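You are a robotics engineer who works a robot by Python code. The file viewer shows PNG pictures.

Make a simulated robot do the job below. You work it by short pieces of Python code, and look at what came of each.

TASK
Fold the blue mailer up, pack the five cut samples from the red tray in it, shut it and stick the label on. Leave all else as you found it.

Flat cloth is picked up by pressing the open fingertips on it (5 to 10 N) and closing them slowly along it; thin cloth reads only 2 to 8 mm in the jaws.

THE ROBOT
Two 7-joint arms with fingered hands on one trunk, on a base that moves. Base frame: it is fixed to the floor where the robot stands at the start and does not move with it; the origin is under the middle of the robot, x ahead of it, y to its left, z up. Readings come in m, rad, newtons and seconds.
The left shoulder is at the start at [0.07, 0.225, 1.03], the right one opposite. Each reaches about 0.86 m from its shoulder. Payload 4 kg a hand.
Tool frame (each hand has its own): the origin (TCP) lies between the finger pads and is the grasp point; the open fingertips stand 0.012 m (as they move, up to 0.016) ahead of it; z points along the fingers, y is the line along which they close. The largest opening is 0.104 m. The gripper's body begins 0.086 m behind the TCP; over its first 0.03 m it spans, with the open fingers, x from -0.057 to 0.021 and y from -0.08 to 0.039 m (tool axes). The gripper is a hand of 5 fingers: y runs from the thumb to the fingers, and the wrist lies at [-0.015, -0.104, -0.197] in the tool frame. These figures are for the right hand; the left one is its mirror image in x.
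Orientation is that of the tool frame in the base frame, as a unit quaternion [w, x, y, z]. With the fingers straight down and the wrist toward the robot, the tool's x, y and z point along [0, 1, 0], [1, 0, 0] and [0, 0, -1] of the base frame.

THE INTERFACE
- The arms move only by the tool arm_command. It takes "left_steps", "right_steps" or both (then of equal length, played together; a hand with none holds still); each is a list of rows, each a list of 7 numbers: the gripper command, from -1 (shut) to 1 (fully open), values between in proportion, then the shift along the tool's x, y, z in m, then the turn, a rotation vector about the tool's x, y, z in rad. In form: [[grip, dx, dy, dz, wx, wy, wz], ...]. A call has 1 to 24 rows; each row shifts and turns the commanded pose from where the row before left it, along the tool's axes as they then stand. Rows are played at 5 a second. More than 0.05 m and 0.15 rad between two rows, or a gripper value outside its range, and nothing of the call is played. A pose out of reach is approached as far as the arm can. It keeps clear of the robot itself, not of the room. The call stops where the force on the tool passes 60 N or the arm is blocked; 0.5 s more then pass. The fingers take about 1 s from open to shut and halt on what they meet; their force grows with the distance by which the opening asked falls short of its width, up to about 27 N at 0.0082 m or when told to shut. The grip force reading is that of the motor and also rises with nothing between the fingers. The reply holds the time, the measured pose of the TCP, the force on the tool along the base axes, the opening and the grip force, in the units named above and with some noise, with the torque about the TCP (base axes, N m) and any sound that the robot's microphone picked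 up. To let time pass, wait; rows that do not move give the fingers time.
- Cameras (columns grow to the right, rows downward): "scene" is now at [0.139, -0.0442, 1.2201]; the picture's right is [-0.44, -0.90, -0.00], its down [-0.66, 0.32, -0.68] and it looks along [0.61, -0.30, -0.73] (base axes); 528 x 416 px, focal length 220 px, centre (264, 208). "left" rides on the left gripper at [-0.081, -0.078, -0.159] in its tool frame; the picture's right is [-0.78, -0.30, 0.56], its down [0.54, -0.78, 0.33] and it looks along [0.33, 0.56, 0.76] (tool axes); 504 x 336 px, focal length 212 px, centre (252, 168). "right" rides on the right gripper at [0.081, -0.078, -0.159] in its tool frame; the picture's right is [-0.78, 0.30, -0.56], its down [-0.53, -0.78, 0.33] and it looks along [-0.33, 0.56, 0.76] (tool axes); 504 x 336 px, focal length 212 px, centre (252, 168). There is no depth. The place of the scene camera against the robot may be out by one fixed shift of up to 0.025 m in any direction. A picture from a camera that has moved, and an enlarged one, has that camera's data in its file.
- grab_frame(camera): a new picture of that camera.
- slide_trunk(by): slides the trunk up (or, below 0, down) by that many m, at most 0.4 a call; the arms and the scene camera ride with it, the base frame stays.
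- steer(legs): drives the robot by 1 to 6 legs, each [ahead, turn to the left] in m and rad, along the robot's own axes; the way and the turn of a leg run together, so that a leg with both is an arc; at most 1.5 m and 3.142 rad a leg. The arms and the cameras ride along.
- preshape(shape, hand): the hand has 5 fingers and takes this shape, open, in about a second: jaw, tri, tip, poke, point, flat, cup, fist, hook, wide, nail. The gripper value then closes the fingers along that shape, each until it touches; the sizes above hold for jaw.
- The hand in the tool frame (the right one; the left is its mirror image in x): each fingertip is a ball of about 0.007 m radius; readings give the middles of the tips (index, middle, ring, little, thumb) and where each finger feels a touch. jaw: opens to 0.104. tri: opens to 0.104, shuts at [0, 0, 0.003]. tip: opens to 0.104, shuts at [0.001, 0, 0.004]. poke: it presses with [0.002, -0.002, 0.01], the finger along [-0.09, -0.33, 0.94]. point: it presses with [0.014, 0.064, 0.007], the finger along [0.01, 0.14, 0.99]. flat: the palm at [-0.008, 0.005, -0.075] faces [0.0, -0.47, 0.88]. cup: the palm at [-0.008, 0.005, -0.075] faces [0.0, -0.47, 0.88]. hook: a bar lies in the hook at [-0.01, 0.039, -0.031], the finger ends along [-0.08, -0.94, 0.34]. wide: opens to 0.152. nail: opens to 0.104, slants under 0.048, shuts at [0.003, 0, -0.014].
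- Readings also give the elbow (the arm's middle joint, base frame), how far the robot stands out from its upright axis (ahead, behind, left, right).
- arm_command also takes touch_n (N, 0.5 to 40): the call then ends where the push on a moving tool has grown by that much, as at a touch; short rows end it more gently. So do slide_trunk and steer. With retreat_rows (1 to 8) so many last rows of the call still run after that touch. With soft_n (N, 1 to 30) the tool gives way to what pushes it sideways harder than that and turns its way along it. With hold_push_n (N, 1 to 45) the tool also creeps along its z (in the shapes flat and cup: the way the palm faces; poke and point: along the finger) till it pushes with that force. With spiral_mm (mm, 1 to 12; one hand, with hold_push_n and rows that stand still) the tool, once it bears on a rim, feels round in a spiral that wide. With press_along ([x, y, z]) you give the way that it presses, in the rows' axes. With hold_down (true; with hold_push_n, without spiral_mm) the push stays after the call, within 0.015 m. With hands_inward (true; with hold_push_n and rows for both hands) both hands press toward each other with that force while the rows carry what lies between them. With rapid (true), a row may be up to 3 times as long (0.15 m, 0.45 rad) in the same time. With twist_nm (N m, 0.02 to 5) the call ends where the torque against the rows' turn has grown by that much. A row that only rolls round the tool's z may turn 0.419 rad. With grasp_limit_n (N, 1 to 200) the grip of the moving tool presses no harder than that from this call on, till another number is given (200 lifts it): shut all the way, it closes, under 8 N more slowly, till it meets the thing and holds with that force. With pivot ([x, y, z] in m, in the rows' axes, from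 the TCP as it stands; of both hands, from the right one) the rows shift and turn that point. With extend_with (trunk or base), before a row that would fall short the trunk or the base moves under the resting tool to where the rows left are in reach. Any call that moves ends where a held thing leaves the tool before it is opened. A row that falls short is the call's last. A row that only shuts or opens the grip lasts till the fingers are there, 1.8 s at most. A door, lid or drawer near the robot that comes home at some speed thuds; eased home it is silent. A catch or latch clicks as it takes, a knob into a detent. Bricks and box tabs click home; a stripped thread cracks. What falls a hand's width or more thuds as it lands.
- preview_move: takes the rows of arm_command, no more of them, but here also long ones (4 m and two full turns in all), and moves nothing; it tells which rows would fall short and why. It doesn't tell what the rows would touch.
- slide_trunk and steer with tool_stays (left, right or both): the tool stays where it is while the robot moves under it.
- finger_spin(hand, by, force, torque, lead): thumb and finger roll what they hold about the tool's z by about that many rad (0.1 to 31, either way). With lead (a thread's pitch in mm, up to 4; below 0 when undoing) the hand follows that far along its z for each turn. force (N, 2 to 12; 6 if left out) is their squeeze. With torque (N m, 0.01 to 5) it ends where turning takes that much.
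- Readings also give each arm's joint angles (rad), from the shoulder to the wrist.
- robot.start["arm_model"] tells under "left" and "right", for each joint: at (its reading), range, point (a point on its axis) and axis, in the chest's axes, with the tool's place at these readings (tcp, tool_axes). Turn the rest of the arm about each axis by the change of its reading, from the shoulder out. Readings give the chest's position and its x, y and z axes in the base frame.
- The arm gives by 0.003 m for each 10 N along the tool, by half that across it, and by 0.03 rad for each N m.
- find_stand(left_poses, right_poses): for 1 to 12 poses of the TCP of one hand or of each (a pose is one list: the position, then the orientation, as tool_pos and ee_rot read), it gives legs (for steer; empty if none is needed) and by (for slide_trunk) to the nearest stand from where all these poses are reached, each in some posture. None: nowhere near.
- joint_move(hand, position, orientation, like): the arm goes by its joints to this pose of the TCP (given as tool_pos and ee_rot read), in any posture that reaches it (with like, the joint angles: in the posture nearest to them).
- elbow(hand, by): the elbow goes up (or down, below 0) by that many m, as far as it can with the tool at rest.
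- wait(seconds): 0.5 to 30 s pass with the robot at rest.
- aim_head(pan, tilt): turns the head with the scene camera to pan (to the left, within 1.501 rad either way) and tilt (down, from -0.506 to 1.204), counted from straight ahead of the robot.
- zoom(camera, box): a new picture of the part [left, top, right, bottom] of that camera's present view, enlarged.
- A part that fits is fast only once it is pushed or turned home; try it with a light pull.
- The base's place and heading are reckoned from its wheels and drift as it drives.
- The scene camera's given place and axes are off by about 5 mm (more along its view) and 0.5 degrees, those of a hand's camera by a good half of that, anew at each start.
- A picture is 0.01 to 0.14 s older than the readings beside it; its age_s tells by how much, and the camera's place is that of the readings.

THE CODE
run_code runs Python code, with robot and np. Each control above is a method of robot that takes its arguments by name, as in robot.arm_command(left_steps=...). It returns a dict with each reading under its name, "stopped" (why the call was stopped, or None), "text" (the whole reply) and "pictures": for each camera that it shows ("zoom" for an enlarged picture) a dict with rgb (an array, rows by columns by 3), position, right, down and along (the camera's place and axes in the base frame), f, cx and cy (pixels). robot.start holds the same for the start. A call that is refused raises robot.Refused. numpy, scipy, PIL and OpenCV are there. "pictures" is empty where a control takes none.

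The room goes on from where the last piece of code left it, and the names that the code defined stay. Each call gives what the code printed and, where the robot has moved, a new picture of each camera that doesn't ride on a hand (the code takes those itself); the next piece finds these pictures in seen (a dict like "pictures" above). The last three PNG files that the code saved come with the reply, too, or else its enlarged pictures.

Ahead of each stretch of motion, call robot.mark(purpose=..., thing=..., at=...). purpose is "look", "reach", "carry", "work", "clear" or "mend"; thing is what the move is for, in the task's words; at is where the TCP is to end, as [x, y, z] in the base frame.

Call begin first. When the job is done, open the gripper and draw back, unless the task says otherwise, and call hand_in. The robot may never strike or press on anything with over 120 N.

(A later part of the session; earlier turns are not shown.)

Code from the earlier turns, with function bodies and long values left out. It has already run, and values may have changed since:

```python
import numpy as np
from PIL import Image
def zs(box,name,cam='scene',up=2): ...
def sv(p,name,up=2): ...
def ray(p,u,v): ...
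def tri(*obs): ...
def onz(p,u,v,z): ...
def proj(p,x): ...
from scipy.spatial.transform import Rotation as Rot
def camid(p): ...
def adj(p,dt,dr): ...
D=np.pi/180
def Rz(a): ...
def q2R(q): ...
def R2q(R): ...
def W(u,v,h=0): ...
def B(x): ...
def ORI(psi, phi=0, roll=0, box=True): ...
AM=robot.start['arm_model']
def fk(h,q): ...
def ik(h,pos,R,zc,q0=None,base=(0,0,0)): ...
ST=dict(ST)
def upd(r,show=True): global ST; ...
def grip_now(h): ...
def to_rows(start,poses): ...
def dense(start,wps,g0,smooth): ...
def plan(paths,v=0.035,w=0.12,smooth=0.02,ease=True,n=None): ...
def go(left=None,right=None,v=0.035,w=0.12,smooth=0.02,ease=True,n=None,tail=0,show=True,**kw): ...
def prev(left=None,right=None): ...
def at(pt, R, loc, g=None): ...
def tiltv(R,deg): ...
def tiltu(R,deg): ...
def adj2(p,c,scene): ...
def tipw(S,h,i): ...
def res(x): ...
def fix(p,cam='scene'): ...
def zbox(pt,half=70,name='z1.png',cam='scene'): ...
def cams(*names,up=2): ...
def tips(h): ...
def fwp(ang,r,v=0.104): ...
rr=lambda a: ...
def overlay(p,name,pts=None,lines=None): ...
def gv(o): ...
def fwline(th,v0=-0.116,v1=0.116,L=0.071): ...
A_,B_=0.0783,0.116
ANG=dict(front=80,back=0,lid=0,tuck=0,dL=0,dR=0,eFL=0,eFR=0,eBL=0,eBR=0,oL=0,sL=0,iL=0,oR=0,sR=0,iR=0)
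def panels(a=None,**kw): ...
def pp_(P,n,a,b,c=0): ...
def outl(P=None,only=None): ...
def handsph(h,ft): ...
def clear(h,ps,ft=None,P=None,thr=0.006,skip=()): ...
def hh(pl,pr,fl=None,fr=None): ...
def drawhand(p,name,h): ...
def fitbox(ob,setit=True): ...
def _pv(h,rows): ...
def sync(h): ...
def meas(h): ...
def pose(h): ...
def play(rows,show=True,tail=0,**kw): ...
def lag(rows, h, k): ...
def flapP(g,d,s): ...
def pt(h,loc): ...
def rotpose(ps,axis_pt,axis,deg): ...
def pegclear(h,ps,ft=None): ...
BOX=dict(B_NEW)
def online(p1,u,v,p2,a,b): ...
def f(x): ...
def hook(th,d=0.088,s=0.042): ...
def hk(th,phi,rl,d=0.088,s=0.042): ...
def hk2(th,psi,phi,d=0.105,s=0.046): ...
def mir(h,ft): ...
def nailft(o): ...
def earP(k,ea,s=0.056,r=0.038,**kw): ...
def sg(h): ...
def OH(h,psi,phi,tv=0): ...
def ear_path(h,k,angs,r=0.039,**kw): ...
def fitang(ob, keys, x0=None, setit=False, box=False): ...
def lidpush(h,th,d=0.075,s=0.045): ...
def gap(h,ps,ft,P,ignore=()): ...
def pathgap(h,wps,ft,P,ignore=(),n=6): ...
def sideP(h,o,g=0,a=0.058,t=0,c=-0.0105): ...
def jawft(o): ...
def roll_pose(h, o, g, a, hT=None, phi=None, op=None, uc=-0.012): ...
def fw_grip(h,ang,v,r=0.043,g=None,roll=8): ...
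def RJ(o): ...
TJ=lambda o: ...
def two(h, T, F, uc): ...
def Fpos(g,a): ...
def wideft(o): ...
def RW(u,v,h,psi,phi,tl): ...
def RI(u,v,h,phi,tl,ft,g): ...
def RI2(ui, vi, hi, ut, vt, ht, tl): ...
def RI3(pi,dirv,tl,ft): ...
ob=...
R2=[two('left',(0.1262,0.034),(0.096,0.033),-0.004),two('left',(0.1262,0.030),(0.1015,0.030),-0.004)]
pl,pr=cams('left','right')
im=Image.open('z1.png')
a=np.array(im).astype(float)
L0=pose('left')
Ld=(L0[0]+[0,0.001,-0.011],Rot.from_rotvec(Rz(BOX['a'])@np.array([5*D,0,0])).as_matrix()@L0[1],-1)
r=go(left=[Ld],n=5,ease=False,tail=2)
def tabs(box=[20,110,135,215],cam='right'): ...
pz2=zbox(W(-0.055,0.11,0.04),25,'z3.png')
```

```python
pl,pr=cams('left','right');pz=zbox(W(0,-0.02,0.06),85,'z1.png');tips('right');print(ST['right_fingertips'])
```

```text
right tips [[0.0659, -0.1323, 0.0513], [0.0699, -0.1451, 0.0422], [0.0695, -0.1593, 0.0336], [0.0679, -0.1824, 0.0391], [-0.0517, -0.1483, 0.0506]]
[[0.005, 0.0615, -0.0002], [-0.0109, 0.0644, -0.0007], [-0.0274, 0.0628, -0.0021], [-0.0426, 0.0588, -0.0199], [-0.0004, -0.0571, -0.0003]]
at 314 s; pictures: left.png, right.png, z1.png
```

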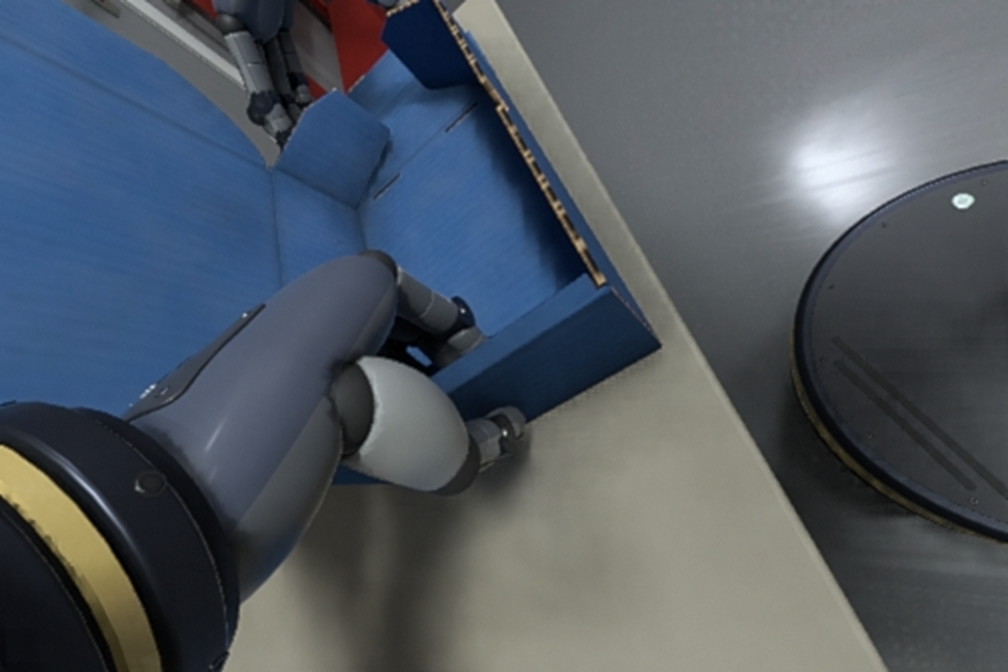

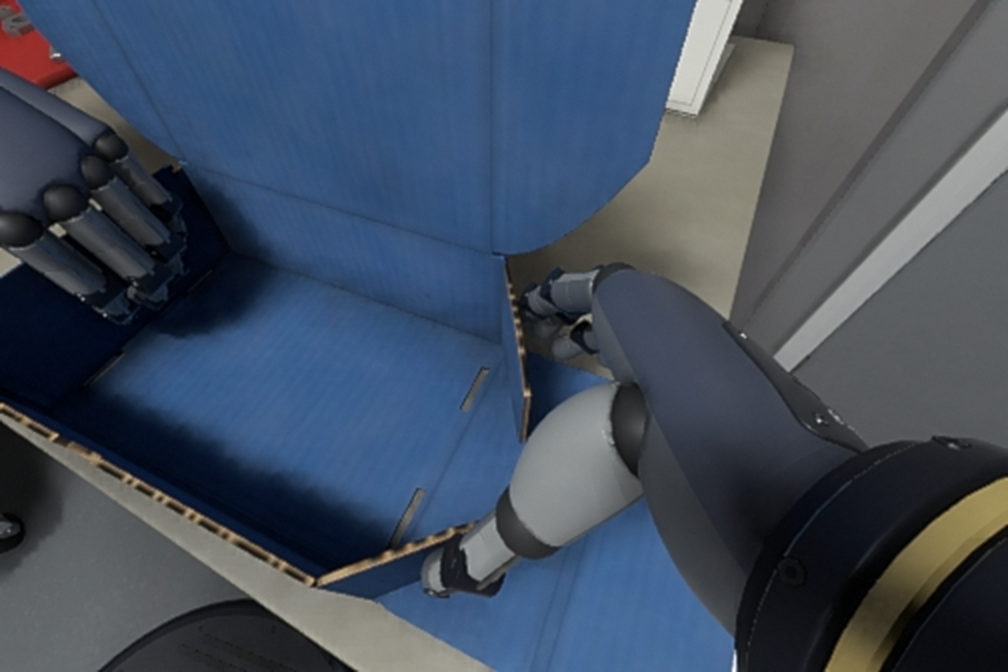

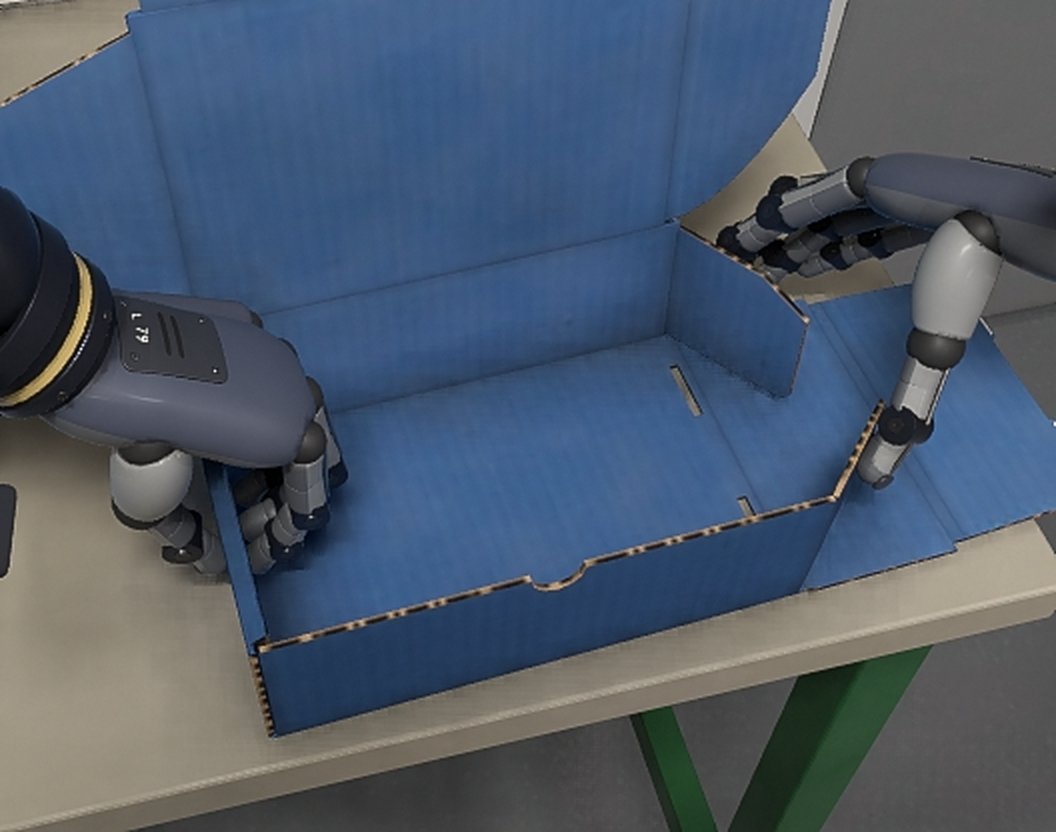

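```python
ob=[(pr,474,389,'base',0.041,-0.112),(pr,406,518,'base',-0.041,-0.112),(pl,461,118,'base',-0.041,-0.112),(pl,387,187,'base',0.041,-0.112),(pl,660,346,'base',-A_-0.0015,B_,-0.0015),(pz,274,737,'base',-A_-0.0015,B_,-0.0015),(pz,686,391,'base',0.041,-0.112),
(pl,605,283,'front',0.071,B_-0.001,-0.0015),(pr,315,584,'front',0.071,-B_+0.001,-0.0015),(pz,259,650,'front',0.071,B_-0.001,-0.0015),(pz,835,499,'front',0.071,-B_+0.001,-0.0015),
(pr,494,254,'lid',0,-0.108),(pl,269,168,'lid',0,-0.108),(pz,667,222,'lid',0,-0.108),
(pz,806,322,'eBR',0.0715,0.0535),(pr,528,395,'eBR',0.0715,0.0535),(pz,881,402,'eFR',0.0715,0.0535)]
fitang(ob,['front','back','eBR','eFR'],[90,88,55,45],box=True,setit=True)
ANG.update(sL=75,iL=105,lid=-2)
tips('right')
def earc(e,s,back):
    sg_=1 if back else -1;uh=0.079 if back else 0.0765
    return np.array([sg_*(uh-s*np.sin(e*D)+0.0085*np.cos(e*D)),-0.1145-s*np.cos(e*D)-0.0085*np.sin(e*D),0.053])
EP=[]
for eb,ef,s,tl in[(70,62,0.034,34),(90,90,0.042,30),(110,110,0.046,26),(130,130,0.047,22),(145,145,0.047,20),(154,154,0.047,20)]:
    A,ft=RI2(*earc(eb,s,1),*earc(ef,s,0),tl);EP.append(A)
    print(eb,B(A[0]).round(3),clear('right',A,ft,panels(eBR=eb,eFR=ef),0.008),hh(meas('left'),A,None,ft))
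prev(right=EP)
```

```text
{'front': np.float64(92.3), 'back': np.float64(87.4), 'eBR': np.float64(58.2), 'eFR': np.float64(44.6)} ('box', array([-1.06, -2.5 , -0.93])) res [-0.1 -1.1 -1.5  0.8 -1.  -1.3 -2.6 -0.3  0.9 -2.   1.7  0.3  0.3 -1.9
 -1.3  1.2 -3.2  0.3  0.1 -1.  -0.2 -0.3 -1.9 -0.5 -2.8  1.3  0.1 -0.3
  1.5  0.5 -0.4  1.6  0.1 -0.4]
right tips [[0.0688, -0.1286, 0.0513], [0.073, -0.1413, 0.0422], [0.0728, -0.1555, 0.0336], [0.0716, -0.1786, 0.0391], [-0.0486, -0.1465, 0.0506]]
[-1.603 -0.659  0.085]
70 [ 0.    -0.14   0.054] eFR/thumb:-0 eFR/thumbT:-3 eBR/idx:-1 eBR/idxT:-3 hands 195 mid/idx
[-4.814  0.804  0.056]
90 [ 0.001 -0.127  0.054] eFR/thumb:-1 eFR/thumbT:-3 eBR/idx:-1 eBR/idxT:-3 hands 181 mid/idx
[-5.445  0.91   0.048]
110 [ 0.001 -0.111  0.054] eFR/thumb:-3 eFR/thumbT:-3 eBR/idx:-1 eBR/idxT:-2 hands 164 mid/idx
[-4.743  0.792  0.057]
130 [ 0.001 -0.095  0.055] eFR/thumb:-6 eFR/thumbT:-3 eBR/idx:-2 eBR/idxT:-2 eBR/mid:8 hands 150 mid/idx
[-3.925  0.655  0.072]
145 [ 0.002 -0.085  0.055] eFR/thumb:-6 eFR/thumbT:-3 eBR/idx:-1 eBR/idxT:-1 eBR/mid:3 hands 142 mid/idx
[-3.474  0.58   0.084]
154 [ 0.002 -0.08   0.055] eFR/thumb:-5 eFR/thumbT:-2 eBR/idx:-0 eBR/idxT:-1 eBR/mid:1 eBR/midT:7 hands 139 mid/idx
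every row is in reach
right fingertips at the last pose, as now bent (base frame): [[0.476, -0.29, 0.919], [0.473, -0.305, 0.912], [0.466, -0.32, 0.907], [0.461, -0.34, 0.92], [0.352, -0.271, 0.918]]
at 314 s; pictures: scene
```

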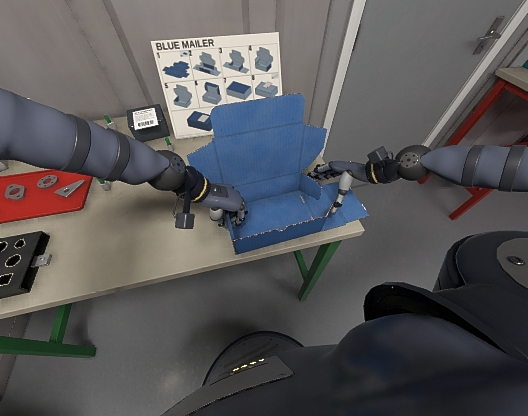

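```python
robot.mark(purpose='work',thing='right ears of the mailer',at=EP[-1][0].round(3).tolist())
r=go(right=EP[:2],n=7,tail=1)
tips('right')
pr,=cams('right')
```

```text
t 315.8 stopped: None
  left box [-0.0053  0.1164  0.0278] F [-1.8, 3.0, 14.6] T [-0.02, 0.05, 0.04] op 0.0161 ff 17.9 q [ 1.99 -0.06 -2.47  1.66 -0.13  0.29  1.91]
  right box [ 0.0018 -0.1277  0.0541] F [-0.3, -1.2, 0.0] T [-0.03, 0.01, 0.01] op 0.0569 ff 0.1 q [ 1.13  1.72 -1.64  2.24  0.92 -0.39  1.27]
   > left_touch: [[-0.0041, 0.0058, 0.0022], [0.0102, 0.0058, 0.001], -, -, [0.0003, -0.004, -0.0002]]
   > right_touch: [[0.0103, 0.0381, 0.0123], -, -, -, [0.0028, -0.0425, 0.0109]]
   > right joints allow a turn about the tool's z of: [2.269, 0.0]
right tips [[0.038, -0.1239, 0.0523], [0.0361, -0.1383, 0.0441], [0.0359, -0.154, 0.0397], [0.0318, -0.1713, 0.0403], [-0.0369, -0.1245, 0.0511]]
at 316 s; pictures: scene, right.png
```

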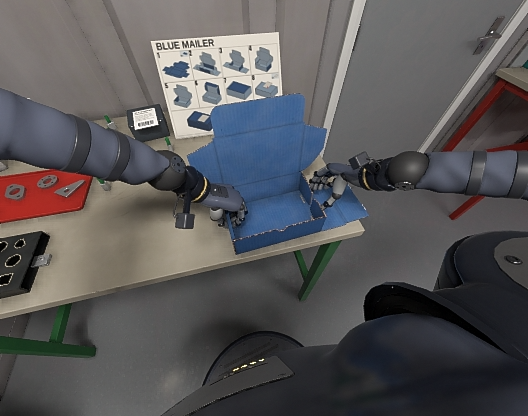

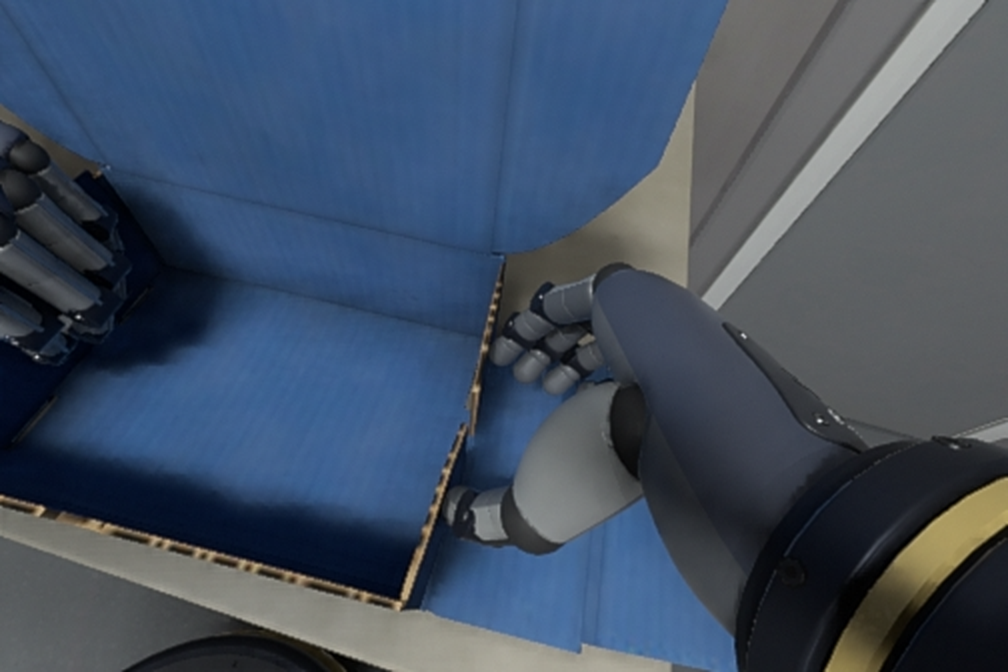

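```python
r=go(right=EP[2:],v=0.009,tail=2)
tips('right')
pr,=cams('right');pz=zbox(W(0,-0.02,0.06),85,'z1.png')
```

```text
t 319.1 stopped: None
  left box [-0.0053  0.1165  0.0278] F [-1.4, 2.0, 14.2] T [-0.04, 0.01, 0.01] op 0.016 ff 17.7 q [ 1.99 -0.06 -2.47  1.66 -0.13  0.29  1.91]
  right box [ 0.0012 -0.0798  0.0544] F [-0.1, -0.4, 0.2] T [-0.03, 0.02, -0.02] op 0.08 ff 1.9 q [ 1.17  1.56 -1.62  2.37  0.65 -0.75  1.51]
   > left_mean force: [-1.33, 2.71, 13.71]
   > left_touch: [[-0.0049, 0.0054, 0.0023], [0.0103, 0.006, 0.0007], -, -, [-0.0006, -0.0029, -0.0003]]
   > right_mean force: [-0.03, -0.24, 0.13]
   > right_touch: [[0.0111, 0.0515, 0.0035], -, -, -, [0.0037, -0.0523, 0.0037]]
   > right joints allow a turn about the tool's z of: [1.92, -0.349]
right tips [[0.0474, -0.0754, 0.0523], [0.0478, -0.0914, 0.0465], [0.0487, -0.1086, 0.0449], [0.048, -0.1282, 0.0535], [-0.0426, -0.0754, 0.0518]]
at 320 s; pictures: scene, right.png, z1.png
```

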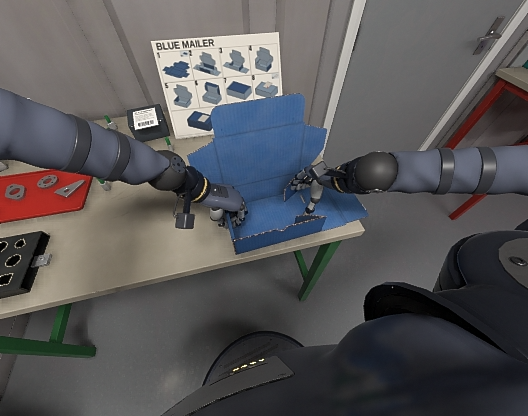

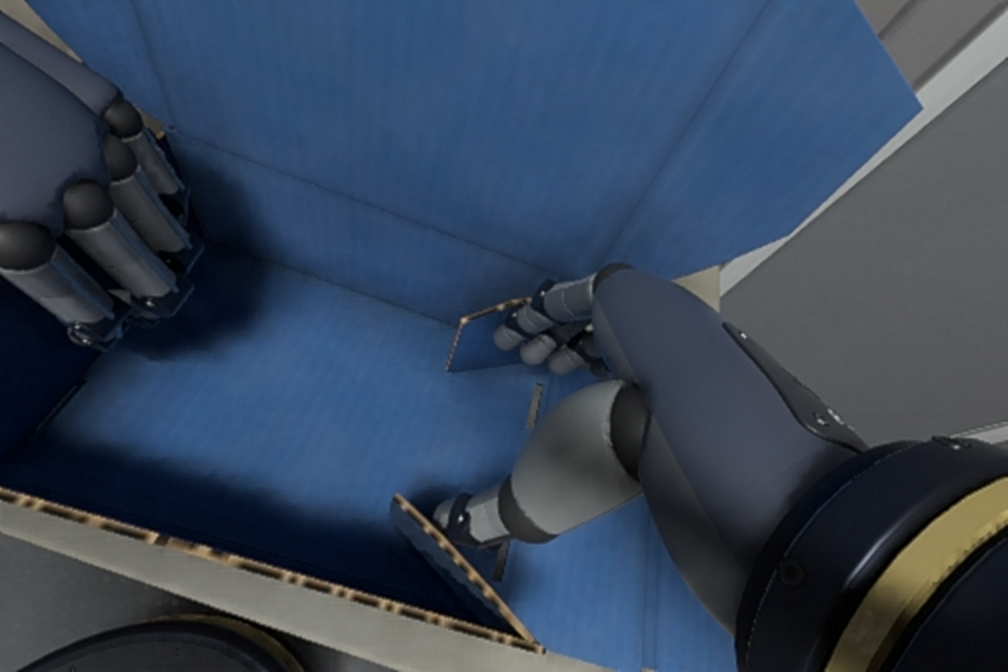

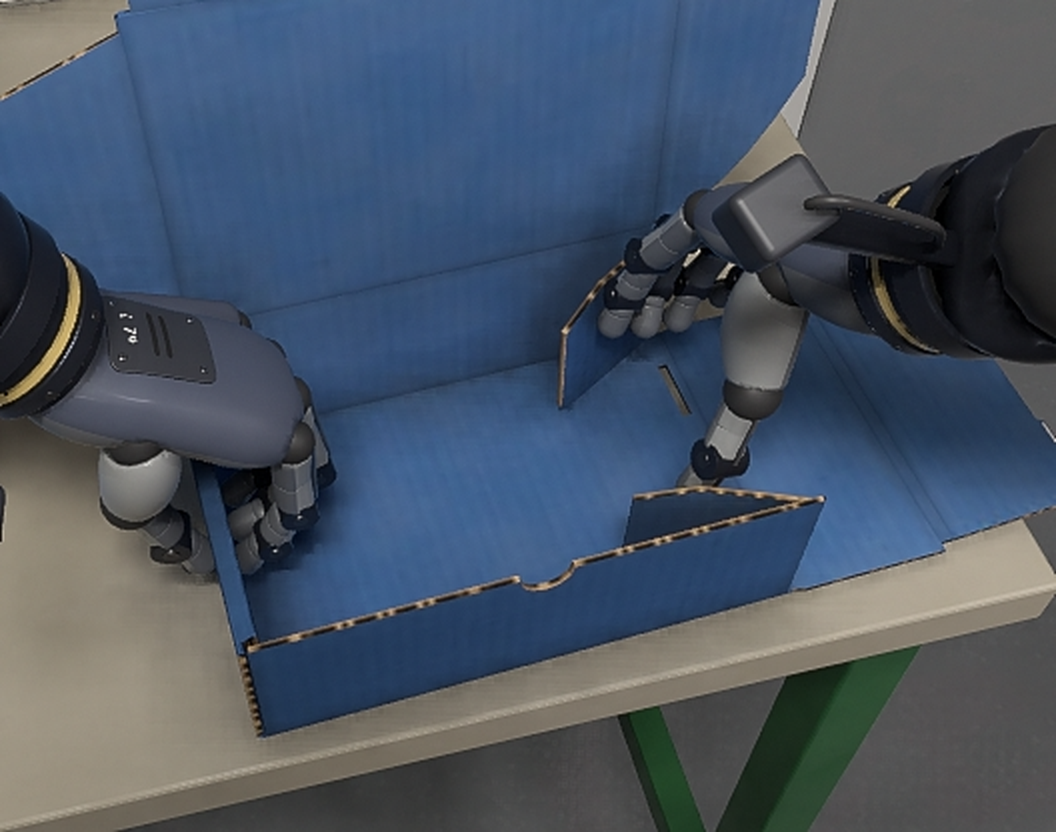

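```python
ob=[(pz,675,390,'base',0.041,-0.112),(pz,263,737,'base',-A_-0.0015,B_,-0.0015),(pz,823,498,'front',0.071,-B_+0.001,-0.0015),(pr,543,650,'front',0.071,-B_+0.001,-0.0015),
(pz,564,333,'eBR',0.0715,0.0535),(pr,462,321,'eBR',0.0715,0.0535),(pz,635,497,'eFR',0.0715,0.0535),(pr,396,496,'eFR',0.0715,0.0535)]
fitang(ob,['eBR','eFR'],[150,150],setit=True)
P=panels(eBR=88,eFR=88)
for psi,phi,tl,op in[(0,40,10,0.04),(20,40,15,0.04),(30,35,20,0.03),(45,40,0,0.04),(60,45,-10,0.04),(0,35,25,0.035)]:
    R=tiltu(ORI(psi,phi),tl);ft=RJ(op);A=at(W(-0.052,0.112,0.086),R,ft[0])
    print(psi,phi,tl,hh(meas('left'),A,None,ft),clear('right',A,ft,P,0.008),ik('right',A[0],A[1],1.21,ST['right_joint angles'])[:3])
```

```text
{'eBR': np.float64(151.0), 'eFR': np.float64(152.6)}  res [-0.  -1.4  1.5  0.2 -0.   0.2 -0.6 -0.1  0.9 -1.   1.6 -0.6  0.8 -1.
  0.2  1.2]
0 40 10 hands 18 palm/mid oL/idxT:4 sL/idx:3 sL/idxT:-1 iL/idx:6 iL/idxT:1 iL/midT:7 (array([-0.30725753,  0.35761651, -0.92780999,  2.45399906, -1.17487477,
       -1.20777636,  1.19025058]), np.float64(0.028679156702448475), np.float64(0.05927093621933066))
20 40 15 hands 13 idx/ring front/thumbT:4 oL/idxT:4 sL/idx:3 sL/idxT:-1 sL/midT:8 iL/idx:5 iL/idxT:1 iL/mid:8 iL/midT:5 (array([-0.17373909,  0.81424573, -0.95252006,  2.4845745 , -1.04118261,
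       -0.94849512,  1.57577812]), np.float64(0.030864530072556653), np.float64(0.02869549910779101))
30 35 20 hands 6 idx/ring front/thumb:-1 front/thumbT:-5 oL/idxT:4 sL/idx:3 sL/idxT:-1 sL/midT:6 iL/idx:5 iL/idxT:1 iL/mid:6 iL/midT:3 iL/thumbT:6 (array([-0.17202822,  0.96859804, -0.82889186,  2.47297955, -0.9374012 ,
       -0.68388356,  1.72368816]), np.float64(0.02864116237906971), np.float64(0.04029044630233036))
45 40 0 hands -2 palm/ring front/thumb:-5 front/thumbT:-7 oL/idxT:4 sL/idx:3 sL/idxT:-1 sL/mid:8 sL/midT:6 iL/idx:6 iL/idxT:1 iL/mid:8 iL/midT:4 (array([ 0.00884906,  1.14749448, -0.8639866 ,  2.49672112, -0.61960359,
       -0.52732176,  1.34658638]), np.float64(0.032480776441524306), np.float64(0.01654888105407526))
60 45 -10 hands -14 idx/lit front/thumb:-9 front/thumbT:3 oL/idxT:4 sL/idx:3 sL/idxT:-1 sL/mid:6 sL/midT:3 iL/idx:6 iL/idxT:1 iL/mid:7 iL/midT:3 (array([ 0.16916255,  1.24880859, -0.84726639,  2.42197865, -0.04457427,
       -0.222512  ,  0.84880265]), np.float64(0.025986850781636765), np.float64(0.0912913520559564))
0 35 25 hands 17 palm/mid front/thumbT:8 oL/idxT:4 sL/idx:3 sL/idxT:-1 sL/midT:7 iL/idx:5 iL/idxT:1 iL/mid:7 iL/midT:4 (array([-0.3000977 ,  0.43748824, -0.86919636,  2.51327   , -0.98422199,
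       -1.16950054,  1.40432594]), np.float64(0.09834157211557748), np.float64(4.440892098500626e-16))
at 320 s; pictures: none, as the robot has not moved
```

```python
res=[];Lm=meas('left');Rm0=meas('right')[1]
def hhg(pl_,pr_,fl,fr):return float(hh(pl_,pr_,fl,fr).split()[1])
for op in(0.0,0.03,0.06):
  ft=RJ(op)
  for psi in(0,15,30,45):
    for phi in(0,10,20,30):
      for tl in(15,30,45,60):
        R=tiltu(ORI(psi,phi),tl)
        for fi in(0,):
            A=at(W(-0.056,0.1115,0.087),R,ft[fi])
            g1=hhg(Lm,A,None,ft)
            if g1<7:continue
            P2={k:v for k,v in P.items() if k not in('sL','iL','oL','eFL')}
            g2=gap('right',A,ft,P2)
            if g2[0]<3:continue
            q,e,m,el=ik('right',A[0],A[1],1.21,ST['right_joint angles'])
            res.append((round(m,2),op,psi,phi,tl,g1,g2,round(e,2),clear('right',A,ft,{k:P[k] for k in('sL','iL')},0.003),q.round(1).tolist()))
for x in sorted(res,key=lambda x:-x[0])[:25]:print(x)
```

```text
(np.float64(0.13), 0.06, 30, 20, 45, 8.0, (11, 'front/palm'), np.float64(0.02), 'sL/idxT:-0 sL/midT:2 iL/idxT:2 iL/mid:2 iL/midT:-1', [-0.6, 0.7, -0.3, 2.4, -0.2, -0.1, 1.2])
(np.float64(0.08), 0.06, 15, 30, 45, 18.0, (7, 'front/lit'), np.float64(0.02), 'sL/idxT:-0 iL/idxT:2 iL/midT:1', [-0.4, 0.8, -0.8, 2.4, -1.2, -0.7, 2.2])
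(np.float64(0.08), 0.06, 30, 30, 30, 11.0, (18, 'front/idx'), np.float64(0.02), 'sL/idxT:-0 iL/idxT:2 iL/midT:2', [-0.3, 1.0, -0.7, 2.4, -1.1, -0.6, 2.0])
(np.float64(0.07), 0.03, 15, 30, 45, 16.0, (7, 'front/thumb'), np.float64(0.02), 'sL/idxT:-0 iL/idxT:2 iL/midT:1', [-0.4, 0.7, -0.6, 2.4, -1.0, -0.6, 2.0])
(np.float64(0.01), 0.0, 0, 10, 60, 8.0, (4, 'front/thumb'), np.float64(0.03), 'sL/idx:2 sL/idxT:-0 sL/midT:3 sL/thumb:-2 sL/thumbT:-5 iL/idxT:2 iL/mid:1 iL/midT:-2 iL/thumb:-2 iL/thumbT:-4', [-0.4, 0.7, -0.3, 2.5, 0.1, -0.6, 1.6])
(np.float64(0.0), 0.0, 0, 20, 15, 8.0, (5, 'front/thumb'), np.float64(8.2), 'sL/idxT:-0 sL/thumb:-1 sL/thumbT:-2 iL/idxT:2 iL/thumb:-1 iL/thumbT:-3', [-0.1, 0.2, -0.8, 2.5, -0.6, -1.5, 0.9])
(np.float64(0.0), 0.0, 0, 20, 30, 11.0, (4, 'front/thumb'), np.float64(10.07), 'sL/idxT:-0 sL/thumb:-2 sL/thumbT:-4 iL/idxT:2 iL/thumb:-2 iL/thumbT:-4', [0.0, 0.6, -0.9, 2.5, -0.5, -1.3, 1.6])
(np.float64(0.0), 0.0, 0, 20, 45, 13.0, (3, 'front/thumb'), np.float64(6.21), 'sL/idxT:-0 sL/thumb:-3 sL/thumbT:-6 iL/idxT:2 iL/midT:1 iL/thumb:-3 iL/thumbT:-5', [-0.1, 0.8, -0.8, 2.5, -0.5, -1.0, 1.9])
(np.float64(0.0), 0.03, 0, 10, 45, 9.0, (11, 'front/lit'), np.float64(8.59), 'sL/idx:3 sL/idxT:-0 iL/idxT:2 iL/midT:1', [0.0, 1.0, -0.8, 2.5, -0.2, -0.8, 1.9])
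(np.float64(0.0), 0.03, 0, 10, 60, 11.0, (5, 'front/palm'), np.float64(1.18), 'sL/idx:2 sL/idxT:-0 sL/midT:2 iL/idxT:2 iL/mid:1 iL/midT:-2', [-0.4, 0.8, -0.4, 2.5, -0.0, -0.6, 1.7])
(np.float64(0.0), 0.03, 0, 20, 15, 11.0, (13, 'front/thumb'), np.float64(8.97), 'sL/idxT:-0 iL/idxT:2', [-0.2, 0.2, -0.8, 2.5, -0.7, -1.5, 0.9])
(np.float64(0.0), 0.03, 0, 20, 30, 13.0, (9, 'front/lit'), np.float64(10.66), 'sL/idxT:-0 iL/idxT:2', [-0.0, 0.6, -0.9, 2.5, -0.6, -1.3, 1.6])
(np.float64(0.0), 0.03, 0, 20, 45, 16.0, (8, 'front/lit'), np.float64(6.88), 'sL/idxT:-0 iL/idxT:2 iL/midT:1', [-0.2, 0.8, -0.8, 2.5, -0.6, -1.0, 2.0])
(np.float64(0.0), 0.03, 0, 30, 15, 17.0, (10, 'front/thumb'), np.float64(3.87), 'sL/idxT:-0 iL/idxT:2', [-0.3, 0.3, -0.9, 2.5, -0.9, -1.3, 1.1])
(np.float64(0.0), 0.03, 0, 30, 30, 19.0, (6, 'front/lit'), np.float64(4.19), 'sL/idxT:-0 iL/idxT:2', [-0.2, 0.5, -0.9, 2.5, -0.9, -1.2, 1.5])
(np.float64(0.0), 0.03, 0, 30, 45, 20.0, (3, 'front/lit'), np.float64(1.75), 'sL/idxT:-0 iL/idxT:2 iL/midT:1', [-0.3, 0.6, -0.8, 2.5, -0.9, -1.0, 1.9])
(np.float64(0.0), 0.03, 15, 20, 15, 7.0, (10, 'front/thumb'), np.float64(12.34), 'sL/idxT:-0 iL/idxT:2', [0.2, 0.8, -1.1, 2.5, -0.5, -1.2, 1.4])
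(np.float64(0.0), 0.03, 15, 20, 30, 9.0, (10, 'front/thumb'), np.float64(7.06), 'sL/idxT:-0 iL/idxT:2', [0.0, 1.0, -1.0, 2.5, -0.6, -0.9, 1.8])
(np.float64(0.0), 0.03, 15, 20, 45, 11.0, (10, 'front/thumb'), np.float64(0.03), 'sL/idxT:-0 iL/idxT:2 iL/midT:1', [-0.4, 0.8, -0.6, 2.5, -0.6, -0.6, 1.7])
(np.float64(0.0), 0.03, 15, 30, 15, 13.0, (7, 'front/thumb'), np.float64(6.51), 'sL/idxT:-0 iL/idxT:2', [-0.1, 0.8, -1.0, 2.5, -0.8, -1.1, 1.4])
(np.float64(0.0), 0.03, 15, 30, 30, 15.0, (7, 'front/thumb'), np.float64(1.65), 'sL/idxT:-0 iL/idxT:2', [-0.2, 0.8, -0.9, 2.5, -0.9, -0.9, 1.8])
(np.float64(0.0), 0.06, 0, 0, 45, 8.0, (13, 'front/lit'), np.float64(8.61), 'sL/idx:3 sL/idxT:-0 iL/idxT:2 iL/midT:1', [0.1, 1.1, -0.8, 2.5, 0.3, -0.7, 1.7])
(np.float64(0.0), 0.06, 0, 0, 60, 10.0, (6, 'front/palm'), np.float64(1.02), 'sL/idx:2 sL/idxT:-0 sL/midT:2 iL/idxT:2 iL/mid:0 iL/midT:-3', [-0.3, 1.0, -0.4, 2.5, 0.3, -0.5, 1.6])
(np.float64(0.0), 0.06, 0, 10, 15, 10.0, (16, 'front/mid'), np.float64(12.07), 'sL/idxT:-0 iL/idxT:2', [0.8, 0.5, -1.4, 2.5, 0.1, -2.0, 1.7])
(np.float64(0.0), 0.06, 0, 10, 30, 12.0, (11, 'front/lit'), np.float64(15.83), 'sL/idxT:-0 iL/idxT:2', [0.3, 0.8, -1.0, 2.5, -0.1, -1.3, 1.6])
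at 320 s; pictures: none, as the robot has not moved
```

```python
res=[]
for op in(0.045,0.06,0.075):
  ft=RJ(op)
  for psi in(25,35,45):
    for phi in(15,22,30):
      for tl in(20,30,40):
        R=tiltu(ORI(psi,phi),tl)
        A=at(W(-0.062,0.1125,0.087),R,ft[0])
        g1=hhg(Lm,A,None,ft)
        if g1<9:continue
        g2=gap('right',A,ft,P2)
        if g2[0]<5:continue
        q,e,m,el=ik('right',A[0],A[1],1.21,ST['right_joint angles'])
        res.append((round(float(m),2),op,psi,phi,tl,g1,g2,round(float(e),2),clear('right',A,ft,{k:P[k] for k in('sL','iL')},0.003),q.round(1).tolist()))
for x in sorted(res,key=lambda x:-x[0])[:14]:print(x)
```

```text
(0.22, 0.075, 35, 30, 40, 15.0, (6, 'front/palm'), 0.02, 'sL/idx:3 sL/idxT:-0 sL/midT:2 iL/idxT:3 iL/mid:2 iL/midT:-1', [0.0, 1.1, -1.2, 2.3, -1.6, -0.8, 2.6])
(0.21, 0.06, 35, 30, 40, 14.0, (8, 'front/palm'), 0.02, 'sL/idx:3 sL/idxT:-0 sL/midT:2 iL/idxT:3 iL/mid:2 iL/midT:-1', [0.0, 1.1, -1.2, 2.3, -1.6, -0.7, 2.6])
(0.21, 0.075, 45, 30, 30, 10.0, (14, 'front/idx'), 0.02, 'sL/idx:3 sL/idxT:-0 sL/midT:2 iL/idxT:3 iL/midT:-1', [0.2, 1.2, -1.2, 2.3, -1.6, -0.6, 2.6])
(0.2, 0.045, 35, 30, 40, 13.0, (12, 'front/palm'), 0.02, 'sL/idx:3 sL/idxT:-0 sL/midT:2 iL/idxT:3 iL/mid:2 iL/midT:-1', [-0.0, 1.1, -1.1, 2.3, -1.5, -0.7, 2.6])
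(0.2, 0.06, 45, 30, 30, 9.0, (14, 'front/idx'), 0.02, 'sL/idxT:-0 sL/midT:2 iL/idxT:3 iL/midT:-1', [0.1, 1.2, -1.2, 2.3, -1.6, -0.6, 2.6])
(0.16, 0.075, 45, 22, 40, 9.0, (5, 'front/palm'), 0.03, 'sL/idx:3 sL/idxT:-0 sL/midT:0 iL/idxT:3 iL/mid:1 iL/midT:-3', [0.4, 1.2, -1.5, 2.3, -1.7, -0.6, 2.8])
(0.14, 0.06, 35, 22, 40, 12.0, (14, 'front/idx'), 0.02, 'sL/idxT:-0 sL/midT:2 iL/idxT:3 iL/mid:2 iL/midT:-1', [-0.6, 0.7, -0.3, 2.4, -0.2, -0.1, 1.1])
(0.14, 0.075, 35, 22, 40, 14.0, (12, 'front/palm'), 0.02, 'sL/idx:3 sL/idxT:-0 sL/midT:2 iL/idxT:3 iL/mid:2 iL/midT:-1', [-0.6, 0.7, -0.3, 2.4, -0.1, -0.0, 1.0])
(0.13, 0.045, 35, 22, 40, 11.0, (14, 'front/idx'), 0.02, 'sL/idxT:-0 sL/midT:2 iL/idxT:3 iL/mid:2 iL/midT:-1', [-0.5, 0.8, -0.3, 2.4, -0.2, -0.1, 1.2])
(0.13, 0.075, 25, 30, 40, 20.0, (9, 'front/lit'), 0.02, 'sL/idx:3 sL/idxT:-0 sL/midT:3 iL/idxT:3 iL/mid:3 iL/midT:-0', [-0.3, 1.0, -0.9, 2.4, -1.4, -0.7, 2.3])
(0.12, 0.06, 25, 30, 40, 20.0, (13, 'front/lit'), 0.02, 'sL/idx:3 sL/idxT:-0 sL/midT:3 iL/idxT:3 iL/mid:3 iL/midT:-0', [-0.3, 0.9, -0.8, 2.4, -1.3, -0.7, 2.3])
(0.12, 0.075, 35, 30, 30, 15.0, (14, 'front/idx'), 0.02, 'sL/idx:3 sL/idxT:-0 iL/idxT:3 iL/midT:0', [-0.3, 1.1, -0.8, 2.4, -1.3, -0.5, 2.2])
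(0.11, 0.045, 25, 30, 40, 19.0, (14, 'front/idx'), 0.02, 'sL/idxT:-0 sL/midT:3 iL/idxT:3 iL/mid:3 iL/midT:-0', [-0.4, 0.9, -0.7, 2.4, -1.3, -0.6, 2.2])
(0.11, 0.06, 35, 30, 30, 14.0, (14, 'front/idx'), 0.02, 'sL/idxT:-0 iL/idxT:3 iL/midT:0', [-0.6, 0.7, -0.3, 2.4, -0.6, -0.1, 1.4])
at 320 s; pictures: none, as the robot has not moved
```

```python
gw=lambda o:2*o/0.152-1
ft=RJ(0.06);Rp=tiltu(ORI(30,30),28)
S1=at(W(-0.062,0.111,0.087),Rp,ft[0],gw(0.06))
S0=(S1[0]+[0,-0.004,0.012],Rp,gw(0.06))
E1=(EP[3][0]+[0,0,0.004],EP[3][1],gw(0.052));E2=(EP[2][0]+[0,-0.006,0.018],EP[2][1],gw(0.048))
E3=(W(-0.012,-0.10,0.105),tiltu(ORI(5,5),26),gw(0.05))
E4=(W(-0.065,0.0,0.118),tiltu(ORI(22,22),27),gw(0.06))
E5=(W(-0.088,0.07,0.10),Rp,gw(0.06))
path=[E1,E2,E3,E4,E5,S0]
print(B(S1[0]),pathgap('right',[E3,E4,E5,S0],ft,P),[hh(Lm,x,None,ft) for x in(E4,E5,S0,S1)],clear('right',S1,ft,P,0.008))
prev(right=path+[S1])
```

```text
[-0.08823224  0.09880384  0.06292011] [(20, 'front/thumb'), (24, 'front/thumb'), (12, 'sL/idx')] ['hands 60 palm/idx', 'hands 23 palm/mid', 'hands 16 idx/ring', 'hands 17 idx/ring'] oL/idxT:5 sL/idx:4 sL/idxT:-0 sL/midT:6 iL/idx:6 iL/idxT:2 iL/mid:6 iL/midT:3
right hand would fall short: row 4, 5, 6, 7 (row 4: joint 4 at its end (1 is at the shoulder); short by 0.075 m and 0.279 rad; another posture of the arm reaches the last pose; with extend_with the robot looks for a place from which the rows are in reach)
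right fingertips at the last pose, as now bent (base frame): [[0.383, -0.084, 0.955], [0.391, -0.098, 0.95], [0.396, -0.114, 0.947], [0.396, -0.135, 0.95], [0.314, -0.094, 0.893]]
at 320 s; pictures: scene
```

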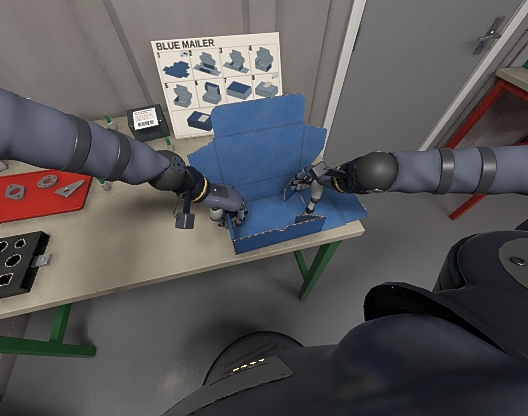

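```python
res=[];sh=np.array(AM['right']['point'][1])+[0,0,1.207];print(sh)
def wd(A):return np.linalg.norm(A[0]+A[1]@[-0.015,-0.104,-0.197]-sh)
print(wd(meas('right')),wd(S1),wd(E4))
P3={k:P[k] for k in('sL','iL','oL')}
for op in(0.0,0.03,0.06,0.09):
  ft=RJ(op)
  for fi in(0,1,2):
   for psi in(45,60,75,90,105):
    for phi in(20,35,50,65):
      for tv in(-20,0,20):
        R=tiltv(ORI(psi,phi),tv)
        A=at(W(-0.063,0.112,0.087),R,ft[fi])
        if wd(A)<0.27:continue
        g2=gap('right',A,ft,P2)
        if g2[0]<4:continue
        g1=hhg(Lm,A,None,ft)
        if g1<5:continue
        res.append((min(g1,g2[0]),op,fi,psi,phi,tv,g1,g2,round(float(wd(A)),2),clear('right',A,ft,P3,0.002)))
for x in sorted(res,key=lambda x:-x[0])[:25]:print(x)
```

```text
[ 0.0699 -0.2248  1.2071]
0.2779369166016964 0.24916970842226907 0.19694485381835478
(13.0, 0.06, 0, 45, 65, -20, 13.0, (13, 'front/idx'), 0.27, 'sL/idxT:-0')
(13.0, 0.06, 1, 60, 65, -20, 13.0, (13, 'front/mid'), 0.3, 'sL/midT:-0')
(13, 0.09, 1, 45, 65, -20, 23.0, (13, 'front/mid'), 0.27, 'sL/midT:-0')
(13, 0.09, 1, 60, 65, -20, 15.0, (13, 'front/mid'), 0.31, 'sL/midT:-0')
(12, 0.0, 2, 75, 65, -20, 17.0, (12, 'front/thumb'), 0.33, 'sL/ringT:-0')
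(12, 0.03, 2, 60, 65, -20, 22.0, (12, 'front/mid'), 0.29, 'sL/ringT:-0')
(12, 0.06, 2, 60, 65, -20, 26.0, (12, 'front/mid'), 0.29, 'sL/ringT:-0')
(12.0, 0.09, 0, 45, 65, -20, 12.0, (13, 'front/idx'), 0.28, 'sL/idxT:-0 iL/midT:2')
(12, 0.09, 2, 60, 65, -20, 28.0, (12, 'front/mid'), 0.3, 'sL/ringT:-0')
(11, 0.0, 2, 60, 65, -20, 23.0, (11, 'front/thumb'), 0.28, 'sL/ringT:-0')
(11, 0.06, 2, 75, 50, -20, 13.0, (11, 'front/mid'), 0.31, 'sL/ringT:-0')
(11.0, 0.09, 0, 45, 50, 0, 11.0, (11, 'table/thumb'), 0.28, 'sL/idxT:-0')
(11.0, 0.09, 1, 60, 50, -20, 11.0, (13, 'front/mid'), 0.27, 'sL/midT:-0')
(11, 0.09, 2, 75, 35, -20, 12.0, (11, 'front/mid'), 0.29, 'sL/ringT:-0')
(11, 0.09, 2, 75, 50, -20, 18.0, (11, 'front/mid'), 0.31, 'sL/ringT:-0')
(10, 0.06, 1, 60, 50, 0, 13.0, (10, 'front/idx'), 0.29, 'sL/midT:-0')
(10, 0.06, 2, 45, 65, 0, 33.0, (10, 'front/mid'), 0.32, 'sL/ringT:-0')
(10, 0.09, 1, 60, 50, 0, 14.0, (10, 'front/idx'), 0.3, 'sL/midT:-0')
(10, 0.09, 2, 45, 65, 0, 35.0, (10, 'front/mid'), 0.33, 'sL/ringT:-0 table/thumb:-14 table/wrist:-11')
(9.0, 0.0, 2, 75, 50, -20, 9.0, (11, 'front/mid'), 0.3, 'sL/ringT:-0')
(9, 0.03, 1, 60, 65, -20, 12.0, (9, 'front/thumb'), 0.3, 'sL/midT:-0')
(9.0, 0.03, 2, 75, 50, -20, 9.0, (11, 'front/mid'), 0.31, 'sL/ringT:-0')
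(9, 0.03, 2, 75, 65, -20, 16.0, (9, 'front/palm'), 0.34, 'sL/ringT:-0')
(8, 0.03, 2, 45, 65, 0, 32.0, (8, 'front/thumb'), 0.31, 'sL/ringT:-0')
(8, 0.03, 2, 60, 65, 0, 27.0, (8, 'front/mid'), 0.33, 'sL/midT:1 sL/ringT:-0')
at 320 s; pictures: none, as the robot has not moved
```

```python
ft=RJ(0.06);Rp=ORI(60,50)
S1=at(W(-0.063,0.1115,0.087),Rp,ft[1],gw(0.06))
S0=(S1[0]+[0,-0.002,0.010],Rp,gw(0.06))
E3=(W(-0.004,-0.115,0.102),tiltu(ORI(12,8),28),gw(0.05))
E4=(W(-0.045,-0.06,0.125),tiltu(ORI(48,32),12),gw(0.055))
E5=(W(-0.085,0.03,0.105),ORI(60,48),gw(0.06))
path=[E1,E2,E3,E4,E5,S0]
print(B(S1[0]),[round(wd(x),3) for x in path],pathgap('right',[E3,E4,E5,S0],ft,P),[hh(Lm,x,None,ft) for x in(E4,E5,S0,S1)],clear('right',S1,ft,P,0.008))
prev(right=path+[S1])
```

```text
[-0.08594994  0.09374954  0.06122751] [np.float64(0.283), np.float64(0.294), np.float64(0.294), np.float64(0.284), np.float64(0.266), np.float64(0.282)] [(19, 'eFR/thumb'), (8, 'front/thumb'), (10, 'sL/mid')] ['hands 105 mid/idx', 'hands 42 palm/ring', 'hands 11 palm/lit', 'hands 13 idx/lit'] oL/idxT:4 oL/midT:5 sL/idx:6 sL/idxT:3 sL/mid:4 sL/midT:-0 sL/ringT:7 iL/idxT:7 iL/mid:7 iL/midT:2 iL/ringT:7
every row is in reach
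right fingertips at the last pose, as now bent (base frame): [[0.365, -0.069, 0.956], [0.379, -0.079, 0.959], [0.39, -0.091, 0.962], [0.396, -0.109, 0.972], [0.333, -0.121, 0.886]]
at 320 s; pictures: scene
```

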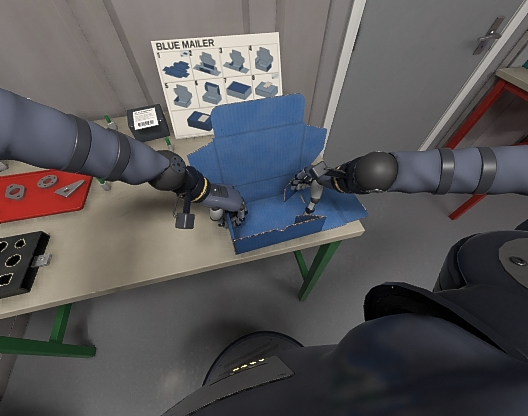

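```python
robot.mark(purpose='reach',thing='top of the left wall of the mailer',at=S1[0].round(3).tolist())
E4=(E4[0]+[0,0,0.005],E4[1],E4[2])
r=go(right=path[:3]+[E4,E5,S0],v=0.024,w=0.11,tail=1)
tips('right')
pl,pr=cams('left','right');pz=zbox(W(-0.02,0,0.06),80,'z1.png')
```

```text
t 320.9 stopped: stopped in row 4 (right hand): the held thing left the tool; the commanded pose is now the measured one
  left box [-0.005   0.1169  0.03  ] F [-1.9, 1.8, 4.8] T [-0.04, 0.02, 0.02] op 0.0156 ff 18.2 q [ 1.99 -0.06 -2.46  1.66 -0.13  0.29  1.91]
  right box [ 0.0008 -0.1154  0.0768] F [-0.4, -0.1, -0.6] T [0.0, 0.01, -0.01] op 0.047 ff 0.2 q [ 1.16  1.73 -1.59  2.33  0.84 -0.48  1.3 ]
   > left_touch: [[-0.0053, 0.0058, 0.0024], [0.0108, 0.0064, 0.0025], [0.0267, 0.008, -0.0009], -, [-0.0008, -0.0028, -0.0003]]
   > right joints allow a turn about the tool's z of: [2.094, -0.175]
   > stopped in row 4 (right hand): the held thing left the tool; the commanded pose is now the measured one
right tips [[0.032, -0.1089, 0.0771], [0.032, -0.1249, 0.0696], [0.0321, -0.1409, 0.0653], [0.0332, -0.1596, 0.0705], [-0.0311, -0.1127, 0.0729]]
at 321 s; pictures: scene, left.png, right.png, z1.png
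```

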